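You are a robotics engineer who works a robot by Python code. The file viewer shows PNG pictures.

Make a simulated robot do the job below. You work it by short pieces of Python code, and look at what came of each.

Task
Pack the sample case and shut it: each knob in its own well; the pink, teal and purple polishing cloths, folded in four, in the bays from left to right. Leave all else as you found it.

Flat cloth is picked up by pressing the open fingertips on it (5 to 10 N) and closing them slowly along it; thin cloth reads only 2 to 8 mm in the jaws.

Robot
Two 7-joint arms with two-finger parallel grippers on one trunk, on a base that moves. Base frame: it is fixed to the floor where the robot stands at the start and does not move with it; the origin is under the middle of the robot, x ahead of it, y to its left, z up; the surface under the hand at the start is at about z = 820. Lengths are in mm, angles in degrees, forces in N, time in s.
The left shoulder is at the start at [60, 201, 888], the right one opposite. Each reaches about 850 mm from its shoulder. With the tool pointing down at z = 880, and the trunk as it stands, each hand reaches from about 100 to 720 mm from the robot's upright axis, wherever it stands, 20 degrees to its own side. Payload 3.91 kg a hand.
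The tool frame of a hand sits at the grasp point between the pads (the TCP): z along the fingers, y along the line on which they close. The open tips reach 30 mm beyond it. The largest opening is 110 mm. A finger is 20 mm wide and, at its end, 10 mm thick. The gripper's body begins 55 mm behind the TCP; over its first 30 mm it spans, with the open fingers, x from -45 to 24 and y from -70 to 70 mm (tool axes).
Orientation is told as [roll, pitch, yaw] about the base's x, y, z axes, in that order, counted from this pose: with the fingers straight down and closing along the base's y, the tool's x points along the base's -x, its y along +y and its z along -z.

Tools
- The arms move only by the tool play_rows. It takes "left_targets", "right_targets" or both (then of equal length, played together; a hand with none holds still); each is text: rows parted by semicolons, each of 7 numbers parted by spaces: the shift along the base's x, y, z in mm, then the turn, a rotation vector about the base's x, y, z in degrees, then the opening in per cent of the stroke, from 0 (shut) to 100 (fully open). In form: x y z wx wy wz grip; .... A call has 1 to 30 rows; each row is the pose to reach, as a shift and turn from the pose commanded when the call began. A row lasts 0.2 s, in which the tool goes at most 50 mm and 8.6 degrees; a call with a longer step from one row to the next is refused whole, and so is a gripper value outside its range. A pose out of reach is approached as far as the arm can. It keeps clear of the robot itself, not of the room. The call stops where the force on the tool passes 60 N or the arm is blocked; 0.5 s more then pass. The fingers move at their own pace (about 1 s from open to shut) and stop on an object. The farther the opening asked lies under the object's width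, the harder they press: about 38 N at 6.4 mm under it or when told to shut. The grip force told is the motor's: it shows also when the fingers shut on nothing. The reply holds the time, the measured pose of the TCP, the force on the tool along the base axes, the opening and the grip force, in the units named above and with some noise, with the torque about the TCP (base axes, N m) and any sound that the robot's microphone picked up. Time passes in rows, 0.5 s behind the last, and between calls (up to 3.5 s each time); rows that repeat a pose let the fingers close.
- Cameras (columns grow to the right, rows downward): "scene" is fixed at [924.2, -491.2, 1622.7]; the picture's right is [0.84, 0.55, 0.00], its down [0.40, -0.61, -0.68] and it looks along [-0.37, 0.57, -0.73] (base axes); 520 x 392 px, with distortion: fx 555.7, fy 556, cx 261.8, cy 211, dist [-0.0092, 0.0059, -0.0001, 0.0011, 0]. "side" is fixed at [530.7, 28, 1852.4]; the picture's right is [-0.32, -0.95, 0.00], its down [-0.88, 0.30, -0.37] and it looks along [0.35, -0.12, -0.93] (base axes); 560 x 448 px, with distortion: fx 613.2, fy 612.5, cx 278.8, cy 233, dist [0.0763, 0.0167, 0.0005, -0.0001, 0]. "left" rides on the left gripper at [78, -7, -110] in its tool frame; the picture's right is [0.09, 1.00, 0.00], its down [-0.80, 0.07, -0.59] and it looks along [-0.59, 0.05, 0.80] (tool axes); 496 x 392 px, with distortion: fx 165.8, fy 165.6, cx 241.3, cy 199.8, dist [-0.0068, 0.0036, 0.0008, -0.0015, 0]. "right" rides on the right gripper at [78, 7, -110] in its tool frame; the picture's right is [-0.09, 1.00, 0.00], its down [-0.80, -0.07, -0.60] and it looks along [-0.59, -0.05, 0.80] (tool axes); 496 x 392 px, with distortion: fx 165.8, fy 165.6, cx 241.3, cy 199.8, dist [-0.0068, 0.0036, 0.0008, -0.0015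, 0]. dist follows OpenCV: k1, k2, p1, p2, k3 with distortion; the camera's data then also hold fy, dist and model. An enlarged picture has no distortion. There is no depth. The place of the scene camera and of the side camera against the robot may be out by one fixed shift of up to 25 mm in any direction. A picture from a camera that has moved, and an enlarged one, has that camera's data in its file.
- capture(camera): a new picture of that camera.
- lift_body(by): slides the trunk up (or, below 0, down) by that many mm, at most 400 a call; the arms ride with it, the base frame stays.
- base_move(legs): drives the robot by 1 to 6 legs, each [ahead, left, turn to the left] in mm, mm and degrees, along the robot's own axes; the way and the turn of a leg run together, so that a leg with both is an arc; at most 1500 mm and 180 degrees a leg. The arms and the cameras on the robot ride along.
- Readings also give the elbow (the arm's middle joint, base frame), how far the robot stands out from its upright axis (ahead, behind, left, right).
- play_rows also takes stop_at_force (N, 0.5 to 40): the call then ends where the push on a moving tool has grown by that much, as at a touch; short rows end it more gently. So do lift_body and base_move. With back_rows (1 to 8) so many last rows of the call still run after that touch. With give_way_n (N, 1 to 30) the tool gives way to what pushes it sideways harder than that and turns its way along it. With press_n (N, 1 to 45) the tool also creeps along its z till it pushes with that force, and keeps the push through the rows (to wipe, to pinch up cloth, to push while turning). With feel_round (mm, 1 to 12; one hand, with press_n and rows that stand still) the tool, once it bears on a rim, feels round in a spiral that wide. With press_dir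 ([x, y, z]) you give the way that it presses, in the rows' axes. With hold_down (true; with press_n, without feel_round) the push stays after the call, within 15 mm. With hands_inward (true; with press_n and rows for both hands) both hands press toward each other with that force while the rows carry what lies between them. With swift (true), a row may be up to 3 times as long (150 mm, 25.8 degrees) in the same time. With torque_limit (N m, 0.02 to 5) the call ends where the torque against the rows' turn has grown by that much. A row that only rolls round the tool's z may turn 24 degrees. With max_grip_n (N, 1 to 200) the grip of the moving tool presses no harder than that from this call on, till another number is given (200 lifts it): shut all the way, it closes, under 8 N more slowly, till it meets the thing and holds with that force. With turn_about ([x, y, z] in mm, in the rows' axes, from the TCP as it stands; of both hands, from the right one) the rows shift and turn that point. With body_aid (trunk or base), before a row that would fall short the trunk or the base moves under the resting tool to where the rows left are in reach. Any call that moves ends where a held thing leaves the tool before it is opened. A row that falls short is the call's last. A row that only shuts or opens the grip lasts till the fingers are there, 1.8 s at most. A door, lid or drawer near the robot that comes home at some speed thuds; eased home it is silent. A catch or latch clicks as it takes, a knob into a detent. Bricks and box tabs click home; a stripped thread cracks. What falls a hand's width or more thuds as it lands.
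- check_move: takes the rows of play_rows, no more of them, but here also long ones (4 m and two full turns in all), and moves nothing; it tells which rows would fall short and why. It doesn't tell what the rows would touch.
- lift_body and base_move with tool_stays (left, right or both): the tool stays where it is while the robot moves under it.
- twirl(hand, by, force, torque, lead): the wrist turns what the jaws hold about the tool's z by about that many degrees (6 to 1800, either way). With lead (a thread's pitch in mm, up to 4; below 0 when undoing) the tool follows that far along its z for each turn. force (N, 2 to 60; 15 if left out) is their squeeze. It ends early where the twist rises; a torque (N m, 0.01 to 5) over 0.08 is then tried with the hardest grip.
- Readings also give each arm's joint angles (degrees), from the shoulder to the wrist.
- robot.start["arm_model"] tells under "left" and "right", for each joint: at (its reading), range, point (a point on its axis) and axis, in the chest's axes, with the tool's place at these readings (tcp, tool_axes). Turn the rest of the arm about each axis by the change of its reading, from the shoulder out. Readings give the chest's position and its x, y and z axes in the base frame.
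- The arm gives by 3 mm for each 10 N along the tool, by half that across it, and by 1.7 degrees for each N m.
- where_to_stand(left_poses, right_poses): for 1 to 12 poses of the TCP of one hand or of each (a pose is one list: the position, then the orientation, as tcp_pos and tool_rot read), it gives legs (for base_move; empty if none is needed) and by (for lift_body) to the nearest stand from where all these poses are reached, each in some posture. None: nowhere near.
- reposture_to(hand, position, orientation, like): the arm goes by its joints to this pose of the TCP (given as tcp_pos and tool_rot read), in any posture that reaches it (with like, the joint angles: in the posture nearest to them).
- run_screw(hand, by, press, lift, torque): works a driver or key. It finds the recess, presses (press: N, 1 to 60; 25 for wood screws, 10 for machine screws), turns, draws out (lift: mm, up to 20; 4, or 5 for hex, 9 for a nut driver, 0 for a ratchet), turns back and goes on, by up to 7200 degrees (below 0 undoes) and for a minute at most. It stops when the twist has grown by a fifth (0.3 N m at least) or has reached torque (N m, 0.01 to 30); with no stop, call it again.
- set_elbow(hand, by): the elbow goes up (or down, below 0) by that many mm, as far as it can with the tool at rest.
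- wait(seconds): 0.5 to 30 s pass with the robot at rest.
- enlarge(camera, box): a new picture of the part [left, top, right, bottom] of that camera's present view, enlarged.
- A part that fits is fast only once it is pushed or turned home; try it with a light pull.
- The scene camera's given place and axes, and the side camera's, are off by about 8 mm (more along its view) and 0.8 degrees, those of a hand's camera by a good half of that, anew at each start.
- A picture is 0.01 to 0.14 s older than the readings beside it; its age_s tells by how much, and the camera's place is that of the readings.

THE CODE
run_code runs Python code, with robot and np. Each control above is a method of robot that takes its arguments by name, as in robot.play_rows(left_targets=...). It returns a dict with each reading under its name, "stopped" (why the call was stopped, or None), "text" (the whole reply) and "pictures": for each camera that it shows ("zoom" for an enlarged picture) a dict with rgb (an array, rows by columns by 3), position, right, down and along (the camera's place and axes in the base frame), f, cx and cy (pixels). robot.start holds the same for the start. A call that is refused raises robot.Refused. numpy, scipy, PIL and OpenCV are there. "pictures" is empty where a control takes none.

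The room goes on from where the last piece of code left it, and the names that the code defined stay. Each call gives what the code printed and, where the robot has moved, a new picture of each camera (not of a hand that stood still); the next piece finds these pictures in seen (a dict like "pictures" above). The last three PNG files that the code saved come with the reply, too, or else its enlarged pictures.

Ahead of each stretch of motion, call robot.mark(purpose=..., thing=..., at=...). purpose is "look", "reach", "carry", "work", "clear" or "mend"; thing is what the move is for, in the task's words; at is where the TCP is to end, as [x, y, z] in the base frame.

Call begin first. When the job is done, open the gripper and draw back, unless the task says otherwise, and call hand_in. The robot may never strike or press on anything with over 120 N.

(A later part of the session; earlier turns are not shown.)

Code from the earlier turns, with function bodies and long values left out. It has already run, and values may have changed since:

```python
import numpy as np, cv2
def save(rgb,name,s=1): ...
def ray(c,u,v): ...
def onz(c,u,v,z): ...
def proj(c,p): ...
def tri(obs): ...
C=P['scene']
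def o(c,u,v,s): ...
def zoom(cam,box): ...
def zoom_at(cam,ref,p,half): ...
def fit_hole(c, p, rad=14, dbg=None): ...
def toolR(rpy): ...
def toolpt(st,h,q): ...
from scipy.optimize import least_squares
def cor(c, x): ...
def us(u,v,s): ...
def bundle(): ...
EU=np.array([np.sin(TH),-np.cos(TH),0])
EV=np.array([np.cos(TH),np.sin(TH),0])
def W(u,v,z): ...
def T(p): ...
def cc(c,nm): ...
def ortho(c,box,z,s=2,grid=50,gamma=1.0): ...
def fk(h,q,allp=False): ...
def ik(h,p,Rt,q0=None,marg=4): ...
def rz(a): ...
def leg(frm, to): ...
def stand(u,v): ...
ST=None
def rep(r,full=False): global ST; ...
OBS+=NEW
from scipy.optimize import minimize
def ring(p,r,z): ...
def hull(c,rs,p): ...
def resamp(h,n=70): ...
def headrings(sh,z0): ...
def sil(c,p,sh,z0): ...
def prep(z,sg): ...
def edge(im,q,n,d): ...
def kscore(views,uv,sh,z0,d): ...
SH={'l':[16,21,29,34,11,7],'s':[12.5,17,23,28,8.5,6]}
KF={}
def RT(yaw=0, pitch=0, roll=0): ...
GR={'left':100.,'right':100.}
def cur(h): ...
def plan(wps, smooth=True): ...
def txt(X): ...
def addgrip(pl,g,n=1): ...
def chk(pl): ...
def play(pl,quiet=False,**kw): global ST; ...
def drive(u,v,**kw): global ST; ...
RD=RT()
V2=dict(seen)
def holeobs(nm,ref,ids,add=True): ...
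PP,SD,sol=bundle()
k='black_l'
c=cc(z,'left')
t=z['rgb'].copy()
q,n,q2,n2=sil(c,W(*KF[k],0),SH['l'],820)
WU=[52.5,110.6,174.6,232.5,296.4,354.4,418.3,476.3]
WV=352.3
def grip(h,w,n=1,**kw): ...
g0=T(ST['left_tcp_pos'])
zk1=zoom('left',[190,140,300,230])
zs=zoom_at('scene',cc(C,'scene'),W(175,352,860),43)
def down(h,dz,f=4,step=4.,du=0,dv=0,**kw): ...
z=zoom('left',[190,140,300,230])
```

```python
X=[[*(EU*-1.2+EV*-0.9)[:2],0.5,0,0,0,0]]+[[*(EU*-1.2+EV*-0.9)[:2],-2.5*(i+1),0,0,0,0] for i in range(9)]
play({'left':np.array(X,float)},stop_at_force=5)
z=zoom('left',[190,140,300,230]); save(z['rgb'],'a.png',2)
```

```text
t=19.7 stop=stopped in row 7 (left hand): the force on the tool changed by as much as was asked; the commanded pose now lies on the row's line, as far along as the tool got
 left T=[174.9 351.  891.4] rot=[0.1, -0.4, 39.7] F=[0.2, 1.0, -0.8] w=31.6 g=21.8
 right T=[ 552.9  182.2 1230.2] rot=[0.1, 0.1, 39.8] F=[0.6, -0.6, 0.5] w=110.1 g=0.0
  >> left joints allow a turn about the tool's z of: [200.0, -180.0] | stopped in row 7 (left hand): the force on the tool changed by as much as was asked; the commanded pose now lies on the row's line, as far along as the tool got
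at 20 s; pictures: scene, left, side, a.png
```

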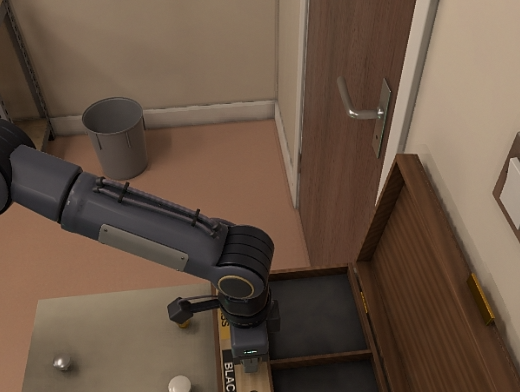

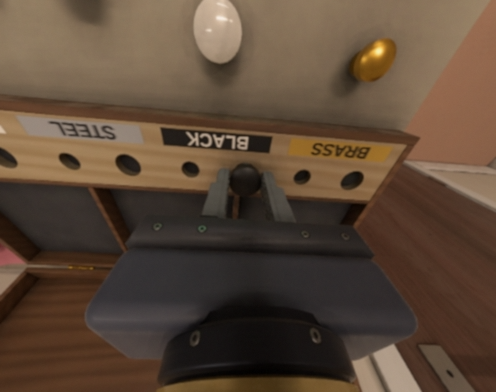

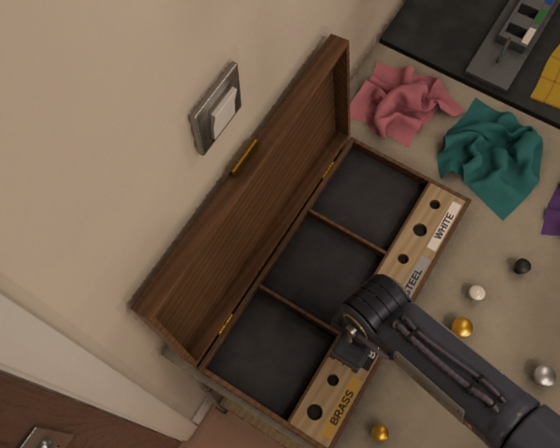

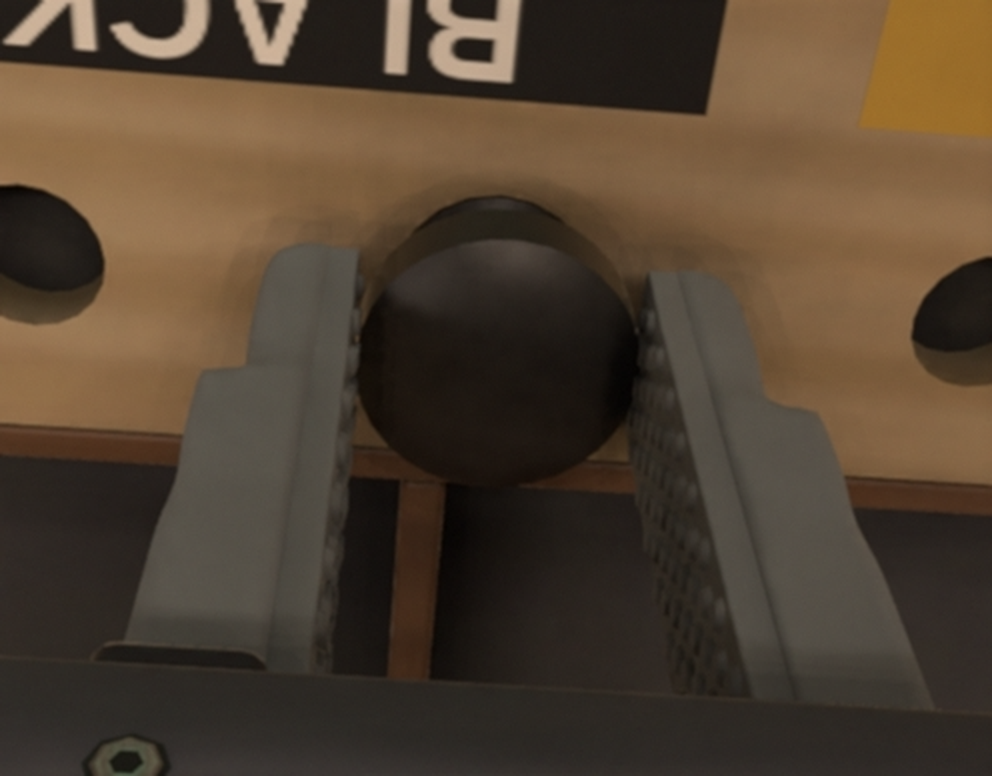

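```python
HP=[W(u,WV,846) for u in WU]; filled={2}
def board_shift(h,skip):
    # shift of the board as this hand camera sees it, relative to HP
    full=robot.capture(camera=h)['pictures'][h]; cf=cc(full,h); ob=[]
    for i in range(8):
        if i in skip: continue
        u,v=proj(cf,HP[i])[0]
        if not(25<u<470 and 20<v<215): continue
        z=zoom_at(h,cf,HP[i],41); c=cc(z,h)
        try: uv,pp,rr,e=fit_hole(c,HP[i],12.5 if i%2==0 else 9.5)
        except Exception: continue
        if e<0.1 and abs(rr-(12.5 if i%2==0 else 9.5))<0.5: ob.append((i,c,pp,rr))
    def f(x):
        r=[x[2]/4]
        for i,c,pp,rr in ob:
            q=HP[i]+x; k=(q[2]-c['position'][2])/(pp[2]-c['position'][2]); w=1/(0.15+np.linalg.norm(q[:2]-np.array(ST[h+'_tcp_pos'])[:2])/600)
            r+=list(((c['position']+(pp-c['position'])*k)-q)[:2]*w)+[(rr*k-(12.5 if i%2==0 else 9.5)-RB)/0.06]
        return r
    s=least_squares(f,np.zeros(3)); return s.x,[o_[0] for o_ in ob]
RB=0.0
def knob_seen(h,sz,z0,sh=None,show=None):
    z=zoom(h,[190,140,300,230]); c=cc(z,h); im=prep(z,1.2); sh=SH[sz] if sh is None else sh
    t0=T(ST[h+'_tcp_pos'])[:2]
    def sc(x,d=2):
        q,n,q2,n2=sil(c,W(x[0],x[1],0),sh,z0); return edge(im,q,n,d).mean()
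    b=max((sc(t0+[a,b_],3),a,b_) for a in np.arange(-2,2.1,.5) for b_ in np.arange(-5,5.1,.5)); x0=t0+b[1:]
    s=minimize(lambda x:-sc(x),x0,method='Nelder-Mead',options=dict(initial_simplex=x0+np.array([[0,0],[.4,0],[0,.4]]),xatol=.02,fatol=1e-4))
    if show:
        t=z['rgb'].copy(); q,n,q2,n2=sil(c,W(*s.x,0),sh,z0)
        for a in np.vstack([q,q2]): cv2.circle(t,(int(a[0]),int(a[1])),1,(0,255,0),-1)
        save(t,show,1.6)
    return s.x,-s.fun
bs,ids=board_shift('left',filled); print('board',(bs@EU).round(2),(bs@EV).round(2),bs[2].round(2),ids)
ks,sc_=knob_seen('left','l',820+ST['left_tcp_pos'][2]-871.3,show='a.png'); print('knob',ks.round(2),sc_,'minus well',(ks-T(HP[2]+bs)[:2]).round(2))
robot.mark(purpose='clear',thing='large black knob',at=W(175,351,915).tolist())
grip('left',48,quiet=True)
k='brass_s'
robot.mark(purpose='reach',thing='small brass knob',at=W(*KF[k],866).tolist())
play(plan([dict(left=((175,351,925),RD,48),v=25),dict(left=((*KF[k],915),RD,48)),dict(left=((*KF[k],866),RD,48),v=18)]))
ks,sc_=knob_seen('left','s',820,show='b.png'); print('knob',ks.round(2),sc_,KF[k])
z=zoom('side',[300,290,420,400]); save(z['rgb'],'c.png',1.5)
```

```text
board 0.44 -0.11 -1.69 [0, 1, 3, 4, 5]
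knob [175.   350.45] 0.6164042949676514 minus well [-0.04 -1.74]
  >> left joints allow a turn about the tool's z of: [200.0, -180.0]
t=22.9 stop=None
 left T=[ 82.7 249.6 866.1] rot=[-0.2, -0.3, 40.3] F=[-0.2, 0.0, -0.3] w=48.0 g=0.0
 right T=[ 552.5  182.  1230.3] rot=[0.0, 0.1, 39.8] F=[0.4, 0.2, -0.6] w=110.1 g=0.2
  >> left joints allow a turn about the tool's z of: [210.0, -220.0]
knob [ 80.61 248.34] 0.6283531188964844 [ 81.20341911 250.10934143]
at 23 s; pictures: scene, left, side, a.png, b.png, c.png
```

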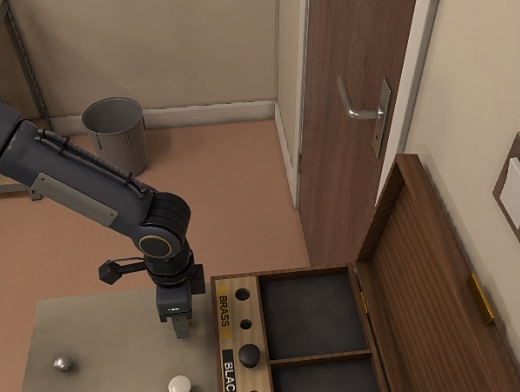

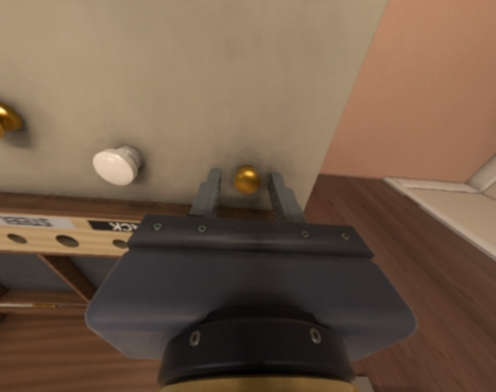

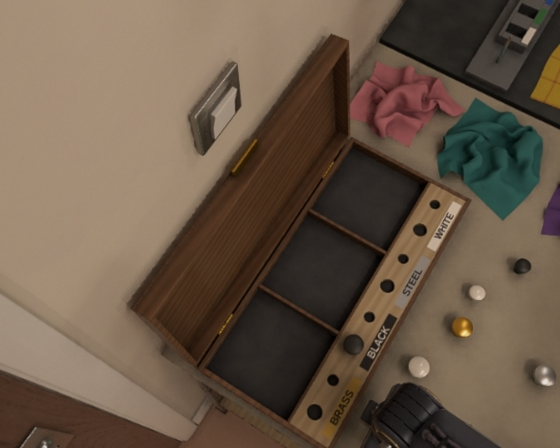

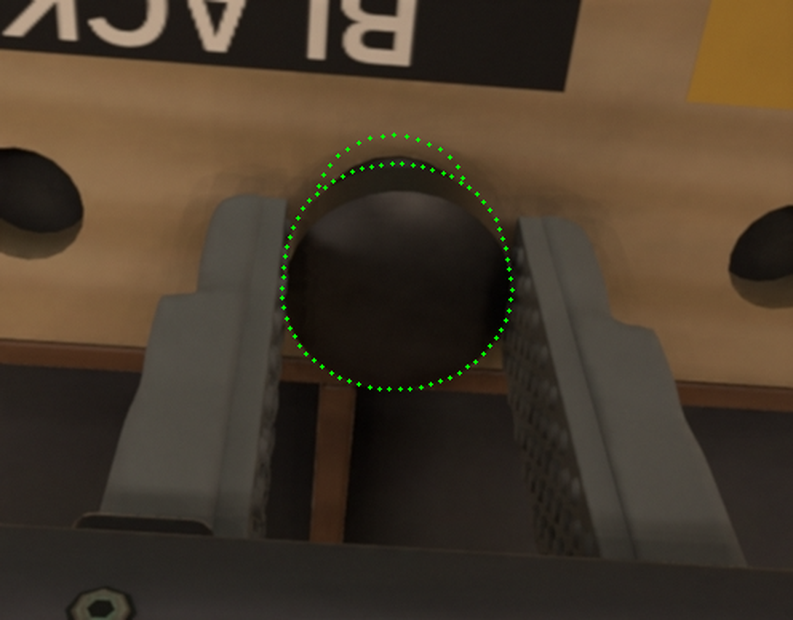

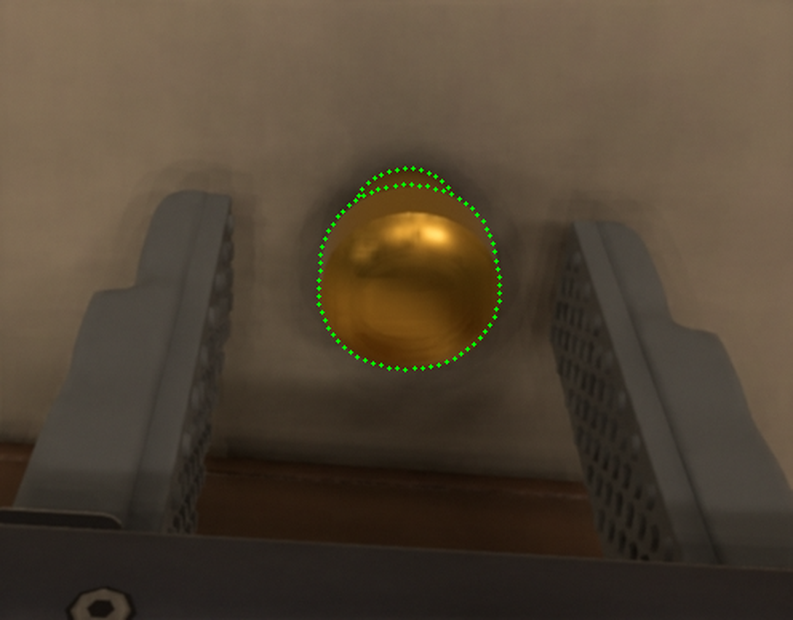

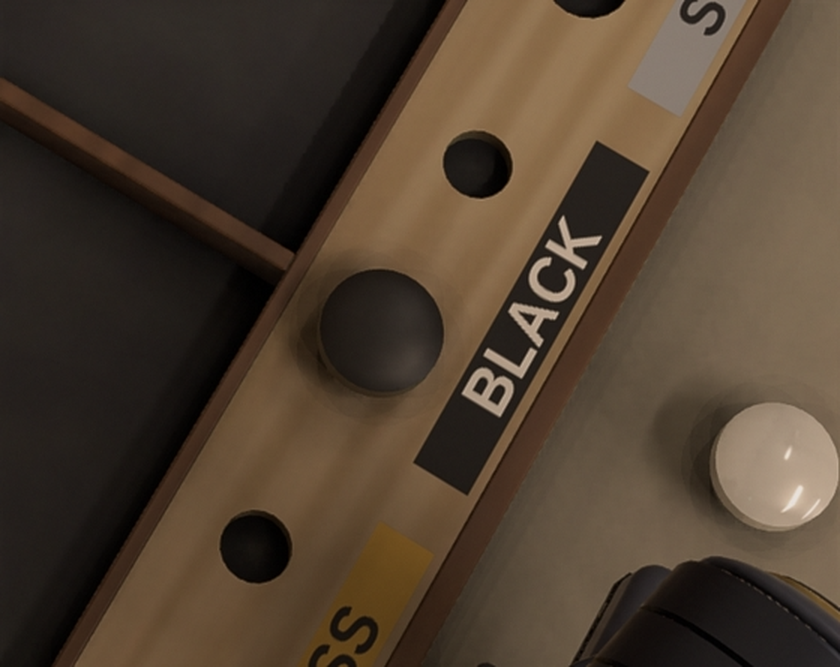

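```python
BIAS={'left':np.array([-0.04,-1.74]),'right':np.array([0,-1.2])}
def put(h,k,i,du=0.):
    sz=k[-1]; nm=('large ' if sz=='l' else 'small ')+k[:-2]+' knob'
    d=EU*du
    play({h:np.array([[d[0],d[1],0,0,0,0,GR[h]],[d[0],d[1],0,0,0,0,0]] if abs(du)>0.7 else [[0,0,0,0,0,0,0]],float)},max_grip_n=25,quiet=True)
    g0=T(ST[h+'_tcp_pos']); print('grip',ST[h+'_gripper_width'],g0.round(1))
    assert abs(ST[h+'_gripper_width']-(31.6 if sz=='l' else 24.8))<2.5
    ks,sc_=knob_seen(h,sz,820); off=ks-BIAS[h]-g0[:2]; print('in hand',off.round(2),round(sc_,2))
    tu,tv=WU[i]+0.3-off[0],WV-off[1]
    robot.mark(purpose='carry',thing=nm,at=W(tu,tv,g0[2]+19).tolist())
    play(plan([dict(**{h:((g0[0],g0[1],g0[2]+72),RD,None)},v=32),dict(**{h:((tu,tv,g0[2]+72),RD,None)}),dict(**{h:((tu,tv,g0[2]+34),RD,None)},v=18)]),quiet=True)
    bs,ids=board_shift(h,filled|{i}); t=T(ST[h+'_tcp_pos'])
    e=T(HP[i]+bs)[:2]-(t[:2]+off+BIAS[h])+BIAS[h]
    print('board',(bs@EU).round(2),(bs@EV).round(2),bs[2].round(2),ids,'tcp',t.round(1),'corr',e.round(2))
    e=np.clip(e,-2.5,2.5); d=EU*e[0]+EV*e[1]
    X=[[d[0],d[1],-1.5,0,0,0,0]]+[[d[0],d[1],-1.5-3*(j+1),0,0,0,0] for j in range(7)]
    play({h:np.array(X,float)},stop_at_force=5,quiet=True)
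    dz=ST[h+'_tcp_pos'][2]-g0[2]; print('height over pick',round(dz,1))
    return dz,g0
dz,g0=put('left','brass_s',1,du=-1.7)
z=zoom('left',[190,140,300,230]); save(z['rgb'],'a.png',2)
```

```text
>> left joints allow a turn about the tool's z of: [210.0, -220.0]
grip 24.6 [ 80.2 248.8 866.1]
in hand [0.99 2.65] 0.69
  >> left joints allow a turn about the tool's z of: [200.0, -190.0]
board -0.28 0.11 -2.25 [0, 3, 4] tcp [109.7 350.7 898.7] corr [-0.33 -0.93]
t=28.0 stop=stopped in row 4 (left hand): the force on the tool changed by as much as was asked; the commanded pose now lies on the row's line, as far along as the tool got
 left T=[110.  349.2 896.1] rot=[0.2, 0.1, 39.8] F=[0.7, 0.3, 0.9] w=24.5 g=22.5
 right T=[ 552.7  182.1 1230.3] rot=[0.0, 0.1, 39.8] F=[-0.2, 0.7, -0.3] w=110.1 g=0.1
  >> left joints allow a turn about the tool's z of: [200.0, -190.0] | stopped in row 4 (left hand): the force on the tool changed by as much as was asked; the commanded pose now lies on the row's line, as far along as the tool got
height over pick 30.0
at 28 s; pictures: scene, left, side, a.png
```

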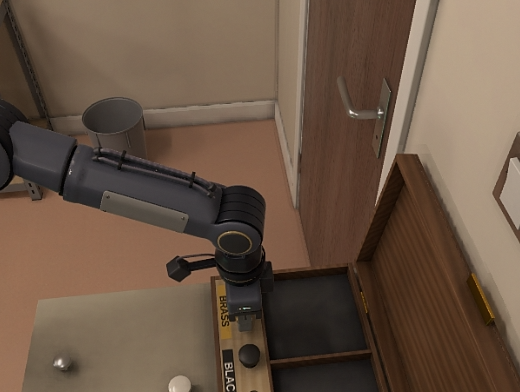

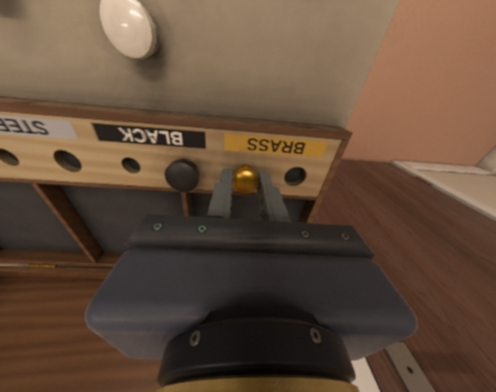

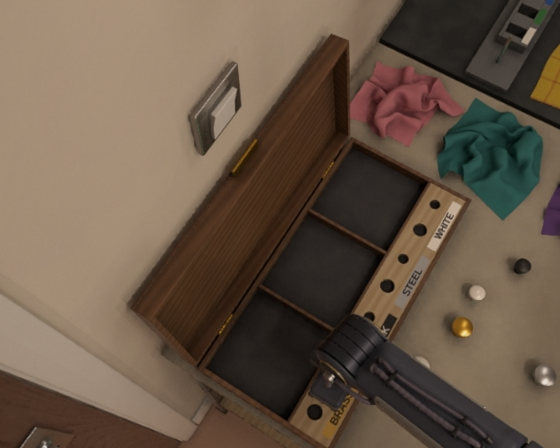

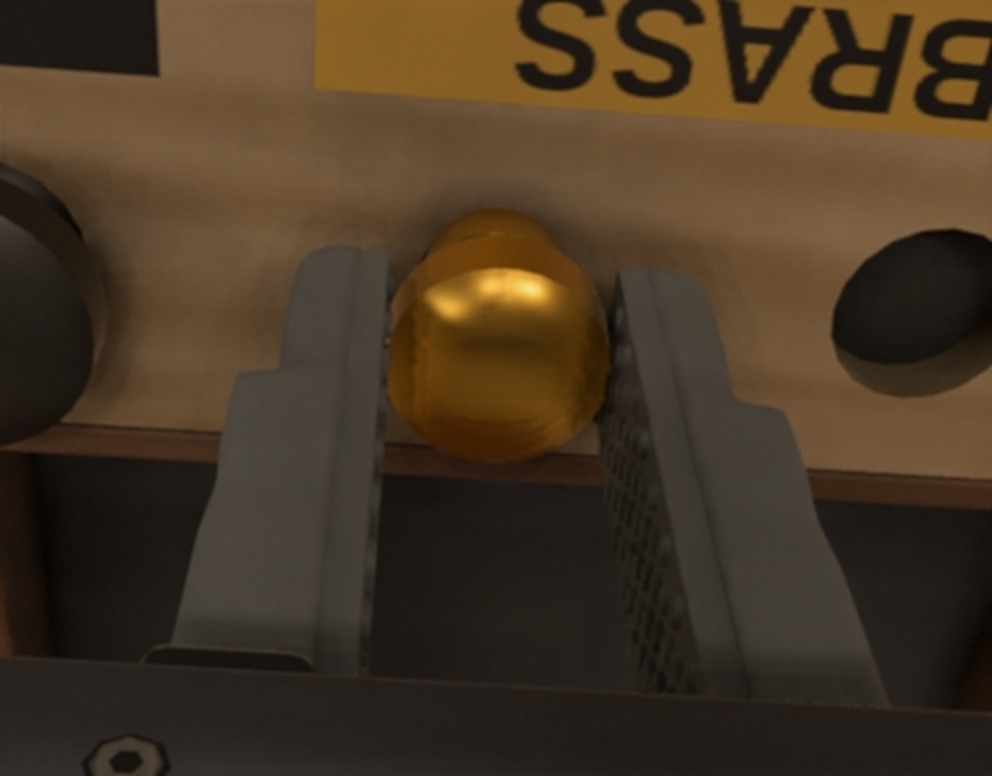

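```python
d=EU*0.4+EV*1.4
play({'left':np.array([[d[0],d[1],0,0,0,0,0]],float)},quiet=True)
play({'left':np.zeros((4,7))},press_n=8,feel_round=3)
print(ST['left_tcp_pos'][2]-g0[2])
z=zoom('left',[190,140,300,230]); save(z['rgb'],'a.png',2)
```

```text
>> left joints allow a turn about the tool's z of: [200.0, -190.0]
t=36.8 stop=stopped in row 4 (left hand): it sank and bears again, or is held from two sides; the commanded pose is now the measured one
 left T=[108.9 354.5 886.5] rot=[0.0, 0.6, 40.0] F=[0.4, 0.8, 1.2] w=24.5 g=21.9
 right T=[ 552.7  182.5 1230.3] rot=[0.0, 0.1, 39.8] F=[0.1, 1.2, 0.9] w=110.1 g=0.0
  >> left joints allow a turn about the tool's z of: [200.0, -190.0] | the left tool went since the first touch: [2.5, 2.8, 0.2] | stopped in row 4 (left hand): it sank and bears again, or is held from two sides; the commanded pose is now the measured one
20.399999999999977
at 37 s; pictures: scene, left, side, a.png
```

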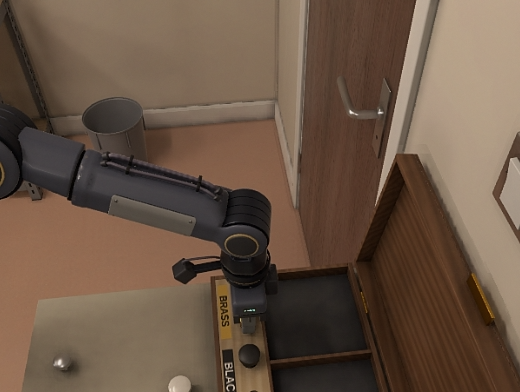

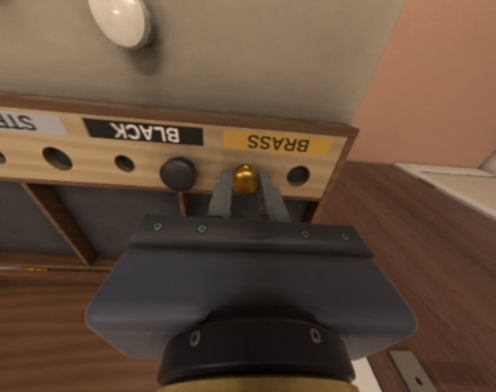

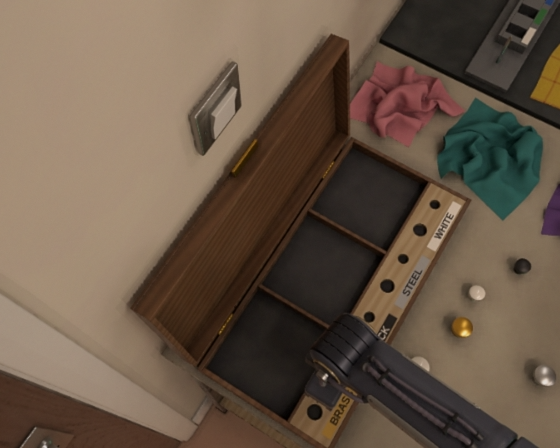

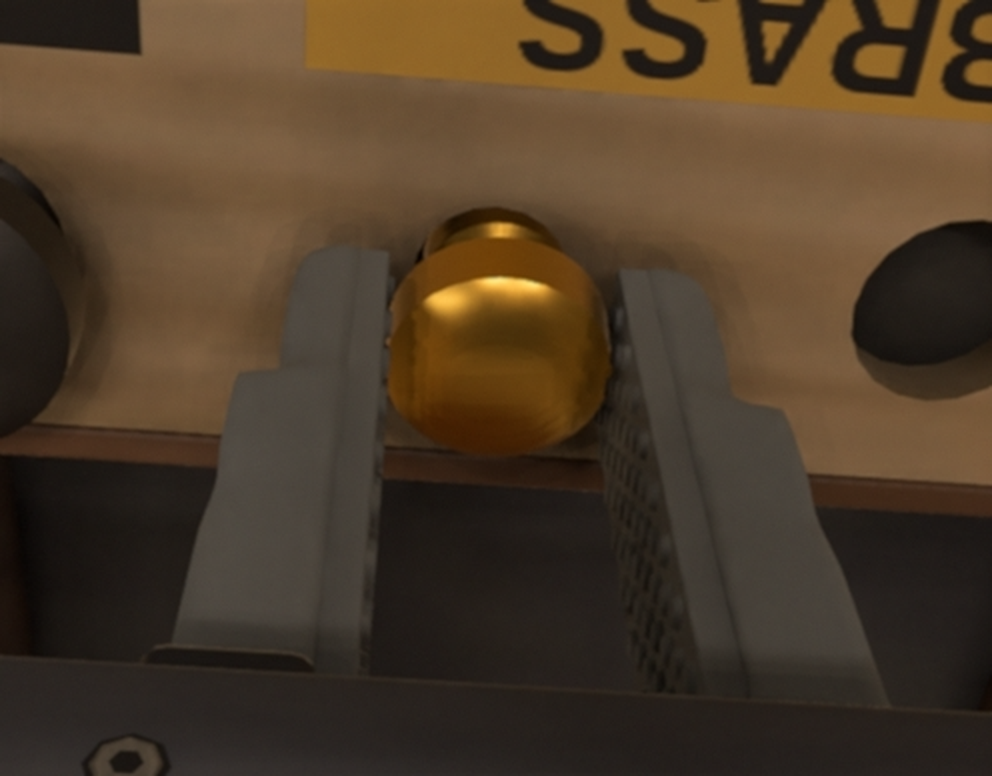

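```python
filled|={1}
def avgpose(h,n=8):
    cs=[robot.capture(camera=h) for _ in range(n)]; ps=[c['pictures'][h] for c in cs]
    m=dict(ps[-1])
    for a in ('position','right','down','along'): m[a]=np.mean([p[a] for p in ps],0)
    tp=[c[h+'_tcp_pos'] for c in cs if h+'_tcp_pos' in c]
    return m,(np.mean(tp,0) if tp else None),np.std([p['position'] for p in ps],0)
def leave_and_go(h,k0,k,extra=None):
    nm=lambda k:('large ' if k[-1]=='l' else 'small ')+k[:-2]+' knob'
    t=T(ST[h+'_tcp_pos']); w0=48 if k0[-1]=='l' else 42; w=54 if k[-1]=='l' else 48; zg=869.5 if k[-1]=='l' else 865
    robot.mark(purpose='clear',thing=nm(k0),at=W(t[0],t[1],925).tolist())
    grip(h,w0,quiet=True)
    robot.mark(purpose='reach',thing=nm(k),at=W(*KF[k],zg).tolist())
    play(plan([dict(**{h:((t[0],t[1],930),RD,w0)},v=25),dict(**{h:((*KF[k],920),RD,w)}),dict(**{h:((*KF[k],zg),RD,w)},v=18)]))
leave_and_go('left','brass_s','brass_l')
m,tp,sd=avgpose('left'); print(tp,sd)
ks,sc_=knob_seen('left','l',820,show='b.png'); print('knob',ks.round(2),sc_,KF['brass_l'])
z=zoom('scene',[200,270,290,385]); save(z['rgb'],'c.png',1.5)
```

```text
>> left joints allow a turn about the tool's z of: [200.0, -190.0]
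t=40.4 stop=None
 left T=[299.  213.6 870.3] rot=[-0.1, 0.0, 40.0] F=[-0.1, -0.4, 0.1] w=53.8 g=0.0
 right T=[ 553.2  182.  1230.2] rot=[0.1, 0.1, 39.8] F=[-0.8, 0.2, -0.2] w=110.1 g=0.0
  >> left joints allow a turn about the tool's z of: [240.0, -190.0]
None [1.13686838e-13 5.68434189e-14 1.13686838e-13]
knob [300.44 213.37] 0.6783030033111572 [300.23841953 213.91387367]
at 40 s; pictures: scene, left, side, b.png, c.png
```

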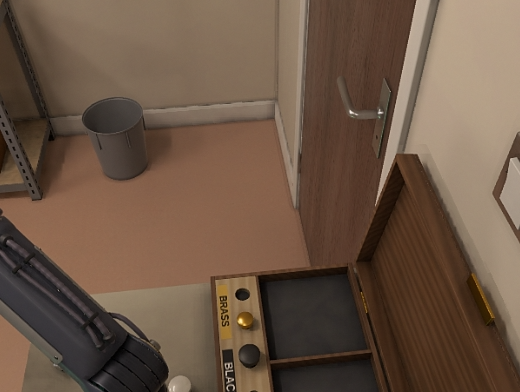

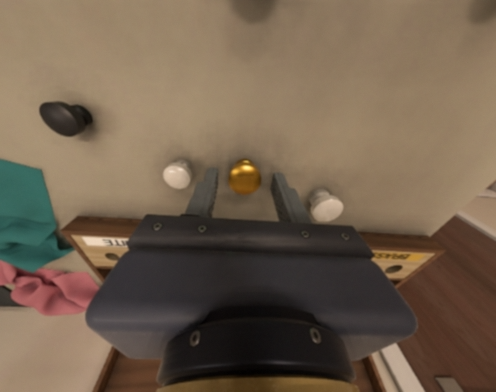

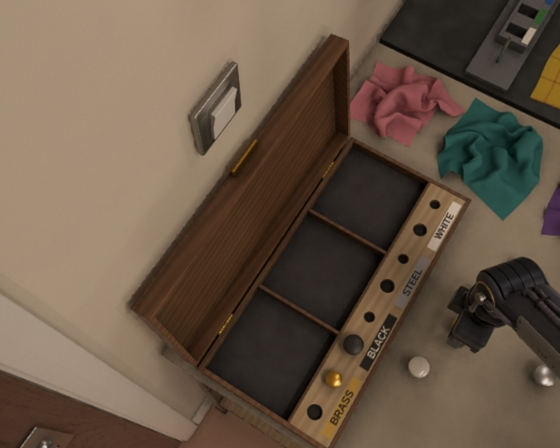

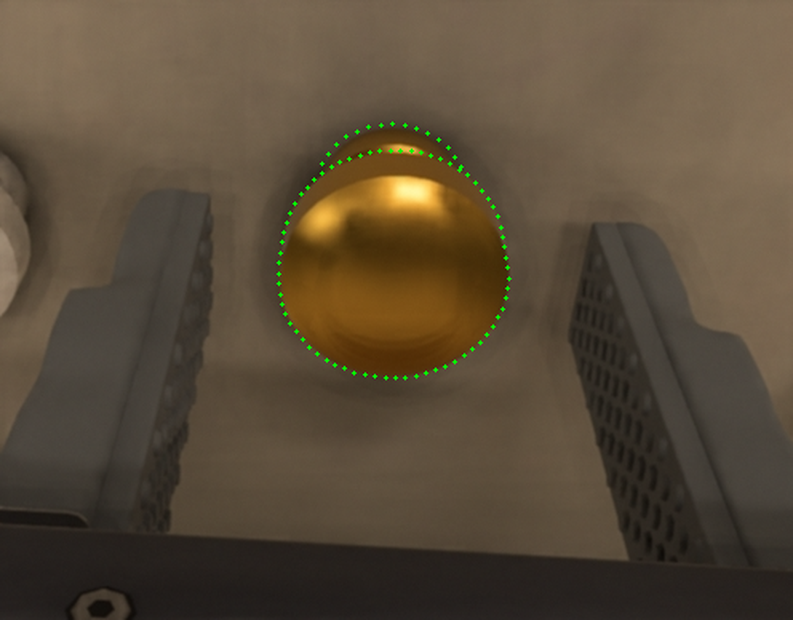

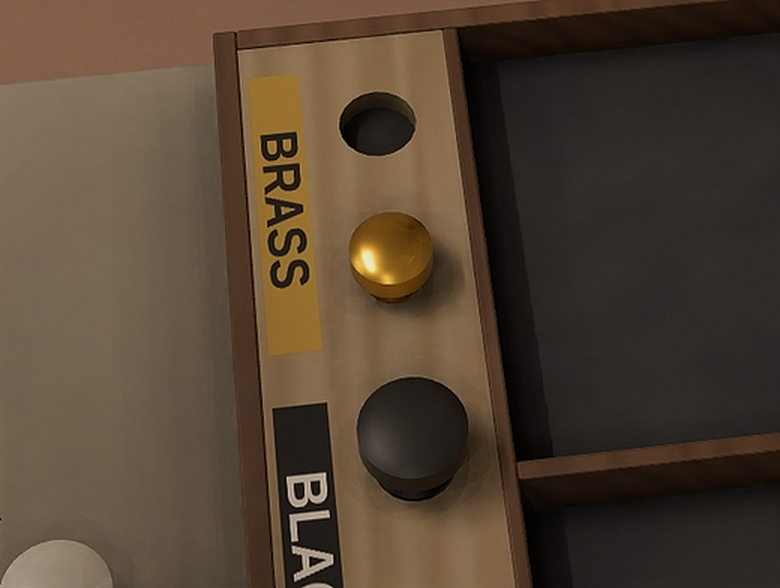

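```python
BI={('left','l'):np.array([0,-1.3]),('left','s'):np.array([0,-0.8]),('right','l'):np.array([0,-1.0]),('right','s'):np.array([0,-0.6])}
def put(h,k,i):
    sz=k[-1]; nm=('large ' if sz=='l' else 'small ')+k[:-2]+' knob'
    ks,sc_=knob_seen(h,sz,820); du=ks[0]-T(ST[h+'_tcp_pos'])[0]; d=EU*du
    play({h:np.array([[d[0],d[1],0,0,0,0,0]] if abs(du)>0.7 else [[0,0,0,0,0,0,0]],float)},max_grip_n=25,quiet=True)
    if ST[h+'_grip_force']<15: grip(h,0,quiet=True)
    g0=T(ST[h+'_tcp_pos']); print('grip',ST[h+'_gripper_width'],g0.round(1))
    assert abs(ST[h+'_gripper_width']-(31.6 if sz=='l' else 24.6))<2.5
    ks,sc_=knob_seen(h,sz,820); off=ks-BI[h,sz]-g0[:2]; print('in hand',off.round(2),round(sc_,2),'by KF',(KF[k]-g0[:2]).round(2))
    tu,tv=WU[i]+0.2-off[0],WV-off[1]
    robot.mark(purpose='carry',thing=nm,at=W(tu,tv,g0[2]+19).tolist())
    play(plan([dict(**{h:((g0[0],g0[1],g0[2]+76),RD,None)},v=32),dict(**{h:((tu,tv,g0[2]+76),RD,None)}),dict(**{h:((tu,tv,g0[2]+34),RD,None)},v=18)]),quiet=True)
    bs,ids=board_shift(h,filled|{i}); t=T(ST[h+'_tcp_pos'])
    ks,sc_=knob_seen(h,sz,820+t[2]-g0[2],show='a.png')
    e=T(HP[i]+bs)[:2]-(ks-BI[h,sz]); e2=T(HP[i]+bs)[:2]-(t[:2]+off)
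    print('board',(bs@EU).round(2),(bs@EV).round(2),bs[2].round(2),ids,'tcp',t.round(1),'corr',e.round(2),e2.round(2))
    if np.abs(e-e2).max()>1.2: e=e2
    e=np.clip(e,-2.5,2.5); d=EU*e[0]+EV*e[1]
    X=[[d[0],d[1],-1.5,0,0,0,0]]+[[d[0],d[1],-1.5-3*(j+1),0,0,0,0] for j in range(7)]
    play({h:np.array(X,float)},stop_at_force=5,quiet=True)
    dz=ST[h+'_tcp_pos'][2]-g0[2]; print('height over pick',round(dz,1))
    z=zoom(h,[190,140,300,230]); save(z['rgb'],'b.png',1.6)
    if dz<23.5: filled.add(i)
    return dz,g0
dz,g0=put('left','brass_l',0)
```

```text
>> left joints allow a turn about the tool's z of: [240.0, -180.0]
  >> left joints allow a turn about the tool's z of: [240.0, -180.0]
grip 31.6 [301.9 214.4 869.8]
in hand [-0.23 -1.54] 0.66 by KF [-1.68 -0.49]
  >> left joints allow a turn about the tool's z of: [190.0, -190.0]
board -1.5 -0.96 -1.11 [3] tcp [ 52.  352.7 903.8] corr [-1.36  0.64] [-0.76  0.21]
t=47.1 stop=stopped in row 7 (left hand): the force on the tool changed by as much as was asked; the commanded pose now lies on the row's line, as far along as the tool got
 left T=[ 50.9 352.6 890.8] rot=[0.0, -0.1, 39.6] F=[1.0, -0.9, -0.8] w=31.5 g=22.4
 right T=[ 552.6  182.2 1230.3] rot=[0.0, 0.1, 39.8] F=[-0.2, -0.7, 0.9] w=110.1 g=0.1
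  >> left joints allow a turn about the tool's z of: [190.0, -200.0] | stopped in row 7 (left hand): the force on the tool changed by as much as was asked; the commanded pose now lies on the row's line, as far along as the tool got
height over pick 21.0
at 47 s; pictures: scene, left, side, a.png, b.png
```

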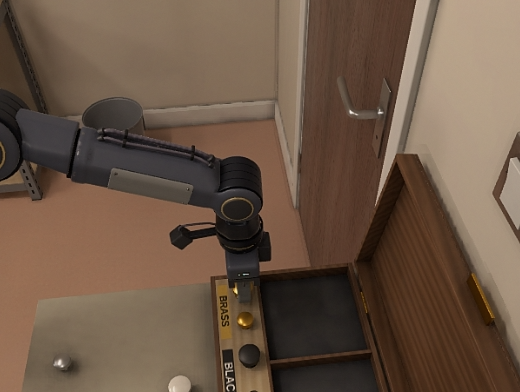

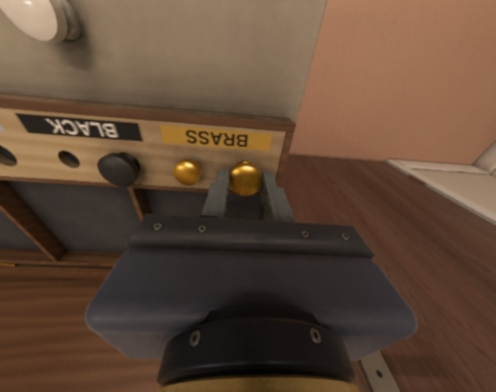

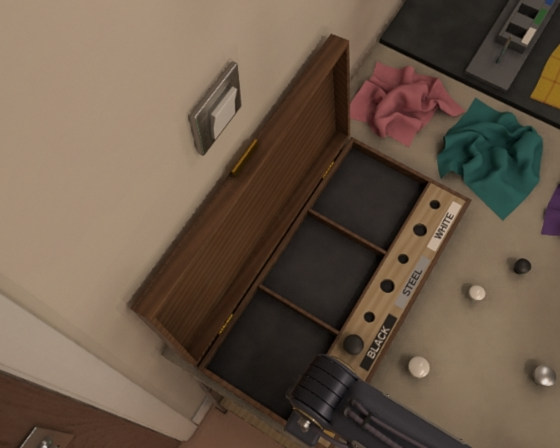

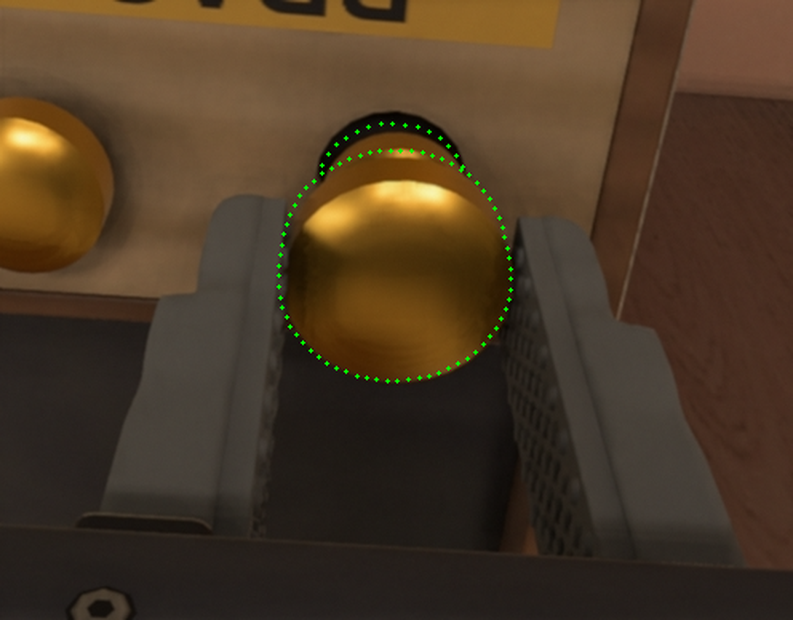

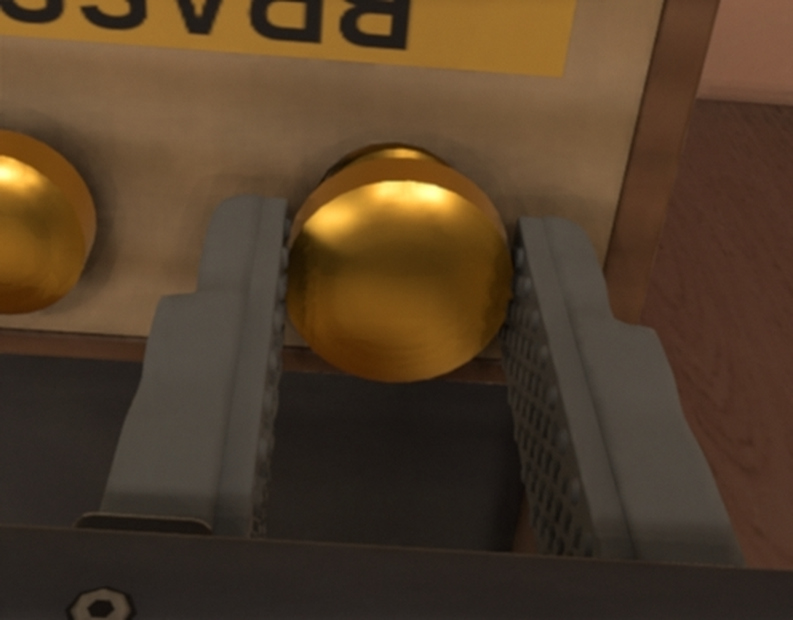

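```python
import inspect
def put(h,k,i):
    sz=k[-1]; nm=('large ' if sz=='l' else 'small ')+k[:-2]+' knob'
    ks,sc_=knob_seen(h,sz,820); du=ks[0]-T(ST[h+'_tcp_pos'])[0]; d=EU*du*0.7
    print('seen',ks.round(1),KF[k].round(1))
    assert abs(du)<4
    play({h:np.array([[d[0],d[1],0,0,0,0,GR[h]],[d[0],d[1],0,0,0,0,0]] if abs(du)>1.0 else [[0,0,0,0,0,0,0]],float)},max_grip_n=25,quiet=True)
    g0=T(ST[h+'_tcp_pos']); print('grip',ST[h+'_gripper_width'],ST[h+'_grip_force'],g0.round(1))
    assert abs(ST[h+'_gripper_width']-(31.6 if sz=='l' else 24.6))<2.5
    ks,sc_=knob_seen(h,sz,820); off=ks-BI[h,sz]-g0[:2]; print('in hand',off.round(2),round(sc_,2),'by KF',(KF[k]-g0[:2]).round(2))
    off=np.array([np.clip(off[0],-.5,.5),off[1]])
    tu,tv=WU[i]-off[0],WV-off[1]
    robot.mark(purpose='carry',thing=nm,at=W(tu,tv,g0[2]+19).tolist())
    play(plan([dict(**{h:((g0[0],g0[1],g0[2]+76),RD,None)},v=32),dict(**{h:((tu,tv,g0[2]+76),RD,None)}),dict(**{h:((tu,tv,g0[2]+34),RD,None)},v=18)]),quiet=True)
    bs,ids=board_shift(h,filled|{i}); t=T(ST[h+'_tcp_pos'])
    ks,sc_=knob_seen(h,sz,820+t[2]-g0[2],show='a.png')
    e=T(HP[i]+bs)[:2]-(ks-BI[h,sz]); e2=T(HP[i]+bs)[:2]-(t[:2]+off)
    print('board',(bs@EU).round(2),(bs@EV).round(2),bs[2].round(2),ids,'tcp',t.round(1),'corr',e.round(2),e2.round(2))
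    e=e2 if np.abs(e-e2).max()>1.2 else (e+e2)/2
    e=np.clip(e,-2.5,2.5); d=EU*e[0]+EV*e[1]
    X=[[d[0],d[1],-1.5,0,0,0,0]]+[[d[0],d[1],-1.5-3*(j+1),0,0,0,0] for j in range(7)]
    play({h:np.array(X,float)},stop_at_force=5,quiet=True)
    dz=ST[h+'_tcp_pos'][2]-g0[2]; print('height over pick',round(dz,1))
    z=zoom(h,[190,140,300,230]); save(z['rgb'],'b.png',1.6)
    if dz<23.5: filled.add(i)
    return dz,g0
print(chk(plan([dict(left=((138,64,930),RD,48)),dict(left=((138,64,865),RD,48)),dict(left=((138,64,940),RD,48)),dict(left=((354,352,940),RD,48)),dict(left=((354,352,880),RD,48))])))
leave_and_go('left','brass_l','steel_s')
dz,g0=put('left','steel_s',5)
```

```text
every row is in reach
  >> left joints allow a turn about the tool's z of: [190.0, -200.0]
t=51.1 stop=None
 left T=[137.7  64.6 866.1] rot=[-0.1, 0.0, 40.1] F=[-0.7, -0.3, -0.6] w=47.7 g=0.1
 right T=[ 552.5  182.  1230.3] rot=[0.0, 0.1, 39.8] F=[0.8, -1.5, 0.0] w=110.1 g=0.0
  >> left joints allow a turn about the tool's z of: [250.0, -230.0]
seen [137.8  62.5] [137.6  64.3]
  >> left joints allow a turn about the tool's z of: [250.0, -230.0]
grip 24.8 22.4 [138.   64.7 865.8]
in hand [ 1.69 -1.3 ] 0.69 by KF [-0.39 -0.42]
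  >> left joints allow a turn about the tool's z of: [210.0, -150.0]
board -0.39 0.15 -1.85 [3, 4, 6, 7] tcp [353.8 354.  900.3] corr [0.1 1.1] [-0.33 -0.29]
t=58.9 stop=stopped in row 8 (left hand): the force on the tool changed by as much as was asked; the commanded pose now lies on the row's line, as far along as the tool got
 left T=[353.5 354.2 884.8] rot=[-0.1, 0.0, 39.5] F=[1.3, -0.7, -0.1] w=24.8 g=22.0
 right T=[ 554.2  182.7 1230.9] rot=[0.1, 0.1, 39.8] F=[-0.3, 0.4, 0.6] w=110.1 g=0.1
  >> left joints allow a turn about the tool's z of: [210.0, -150.0] | stopped in row 8 (left hand): the force on the tool changed by as much as was asked; the commanded pose now lies on the row's line, as far along as the tool got
height over pick 19.0
at 59 s; pictures: scene, left, side, a.png, b.png
```

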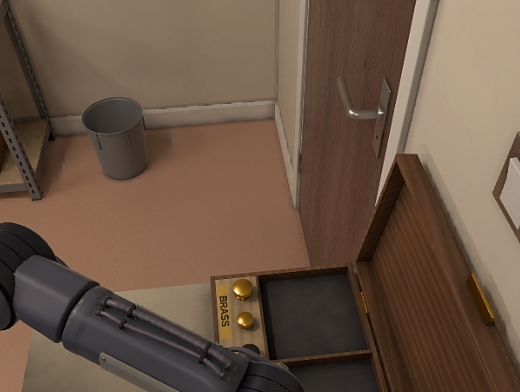

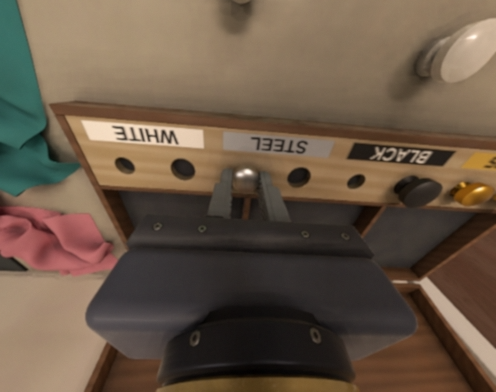

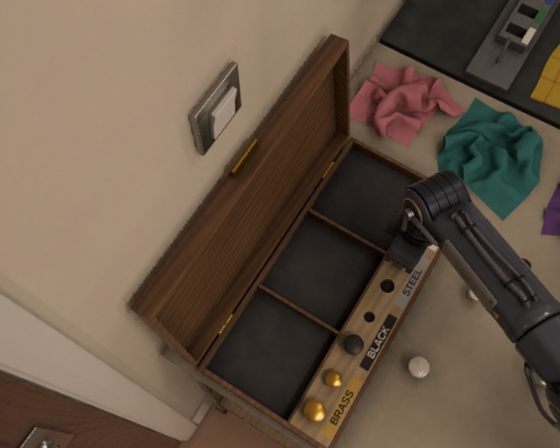

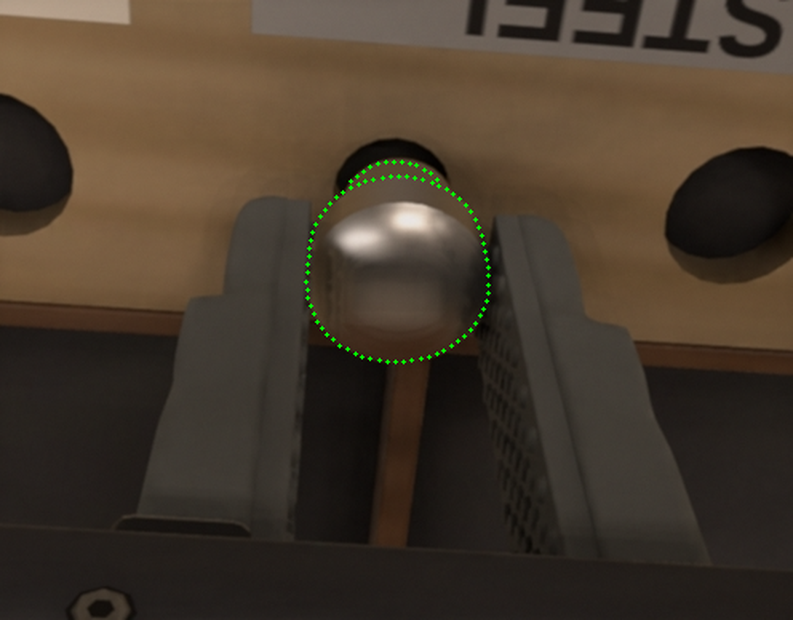

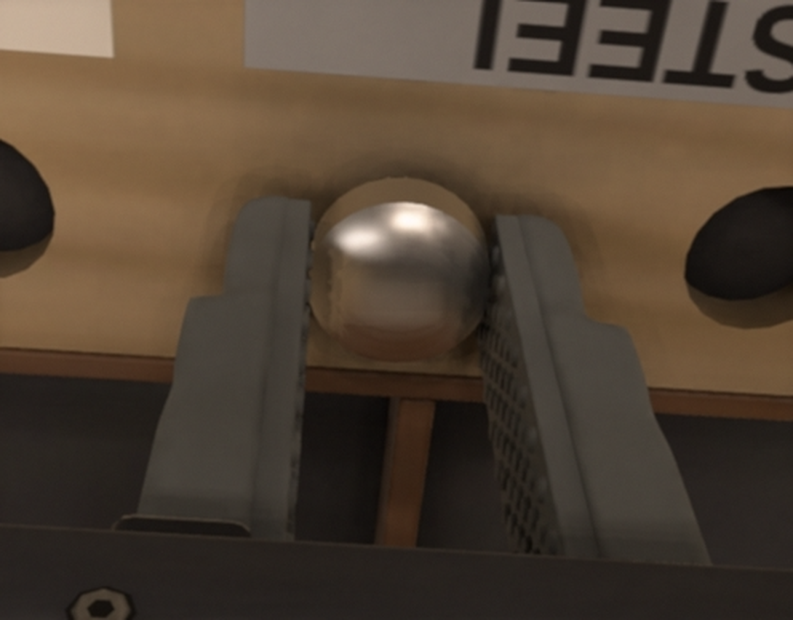

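```python
t=T(ST['left_tcp_pos']); k='black_s'
robot.mark(purpose='clear',thing='small steel knob',at=W(10,170,1000).tolist())
grip('left',42,quiet=True)
pl=plan([dict(left=((t[0],t[1],935),RD,42),right=((552,182,1200),RD,100),v=25),dict(left=((100,210,985),RD,42),right=((500,175,1030),RD,60)),dict(left=((10,170,1000),RD,42),right=((*KF[k],920),RD,48)),dict(right=((*KF[k],865),RD,48),v=18)])
print(chk(pl))
robot.mark(purpose='reach',thing='small black knob',at=W(*KF[k],865).tolist())
play(pl)
dz,g0=put('right','black_s',3)
```

```text
>> left joints allow a turn about the tool's z of: [210.0, -150.0]
every row is in reach
t=64.3 stop=None
 left T=[  7.3 170.6 999.6] rot=[-0.2, -0.2, 40.1] F=[-1.0, 0.7, 0.4] w=42.0 g=0.1
 right T=[452.1 171.9 865.9] rot=[-0.2, 0.1, 40.1] F=[0.6, 0.1, 0.3] w=48.0 g=0.0
  >> left joints allow a turn about the tool's z of: [180.0, -170.0] | right joints allow a turn about the tool's z of: [220.0, -230.0]
seen [455.2 175.1] [454.3 172.8]
  >> right joints allow a turn about the tool's z of: [220.0, -230.0]
grip 24.6 22.6 [455.2 170.5 866.8]
in hand [0.11 5.85] 0.66 by KF [-0.87  2.26]
  >> right joints allow a turn about the tool's z of: [150.0, -210.0]
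board 1.4 2.27 2.66 [4, 6, 7] tcp [231.2 347.8 897.7] corr [0.36 2.61] [2.63 0.88]
t=70.6 stop=stopped in row 4 (right hand): the force on the tool changed by as much as was asked; the commanded pose now lies on the row's line, as far along as the tool got
 left T=[  6.7 170.6 999.5] rot=[-0.2, -0.2, 40.1] F=[0.3, -0.1, -0.4] w=42.0 g=0.1
 right T=[234.6 347.9 896.1] rot=[0.2, -0.1, 39.8] F=[-0.4, 0.5, -0.2] w=24.6 g=21.9
  >> right joints allow a turn about the tool's z of: [150.0, -210.0] | stopped in row 4 (right hand): the force on the tool changed by as much as was asked; the commanded pose now lies on the row's line, as far along as the tool got
height over pick 29.3
at 71 s; pictures: scene, right, left, side, a.png, b.png
```

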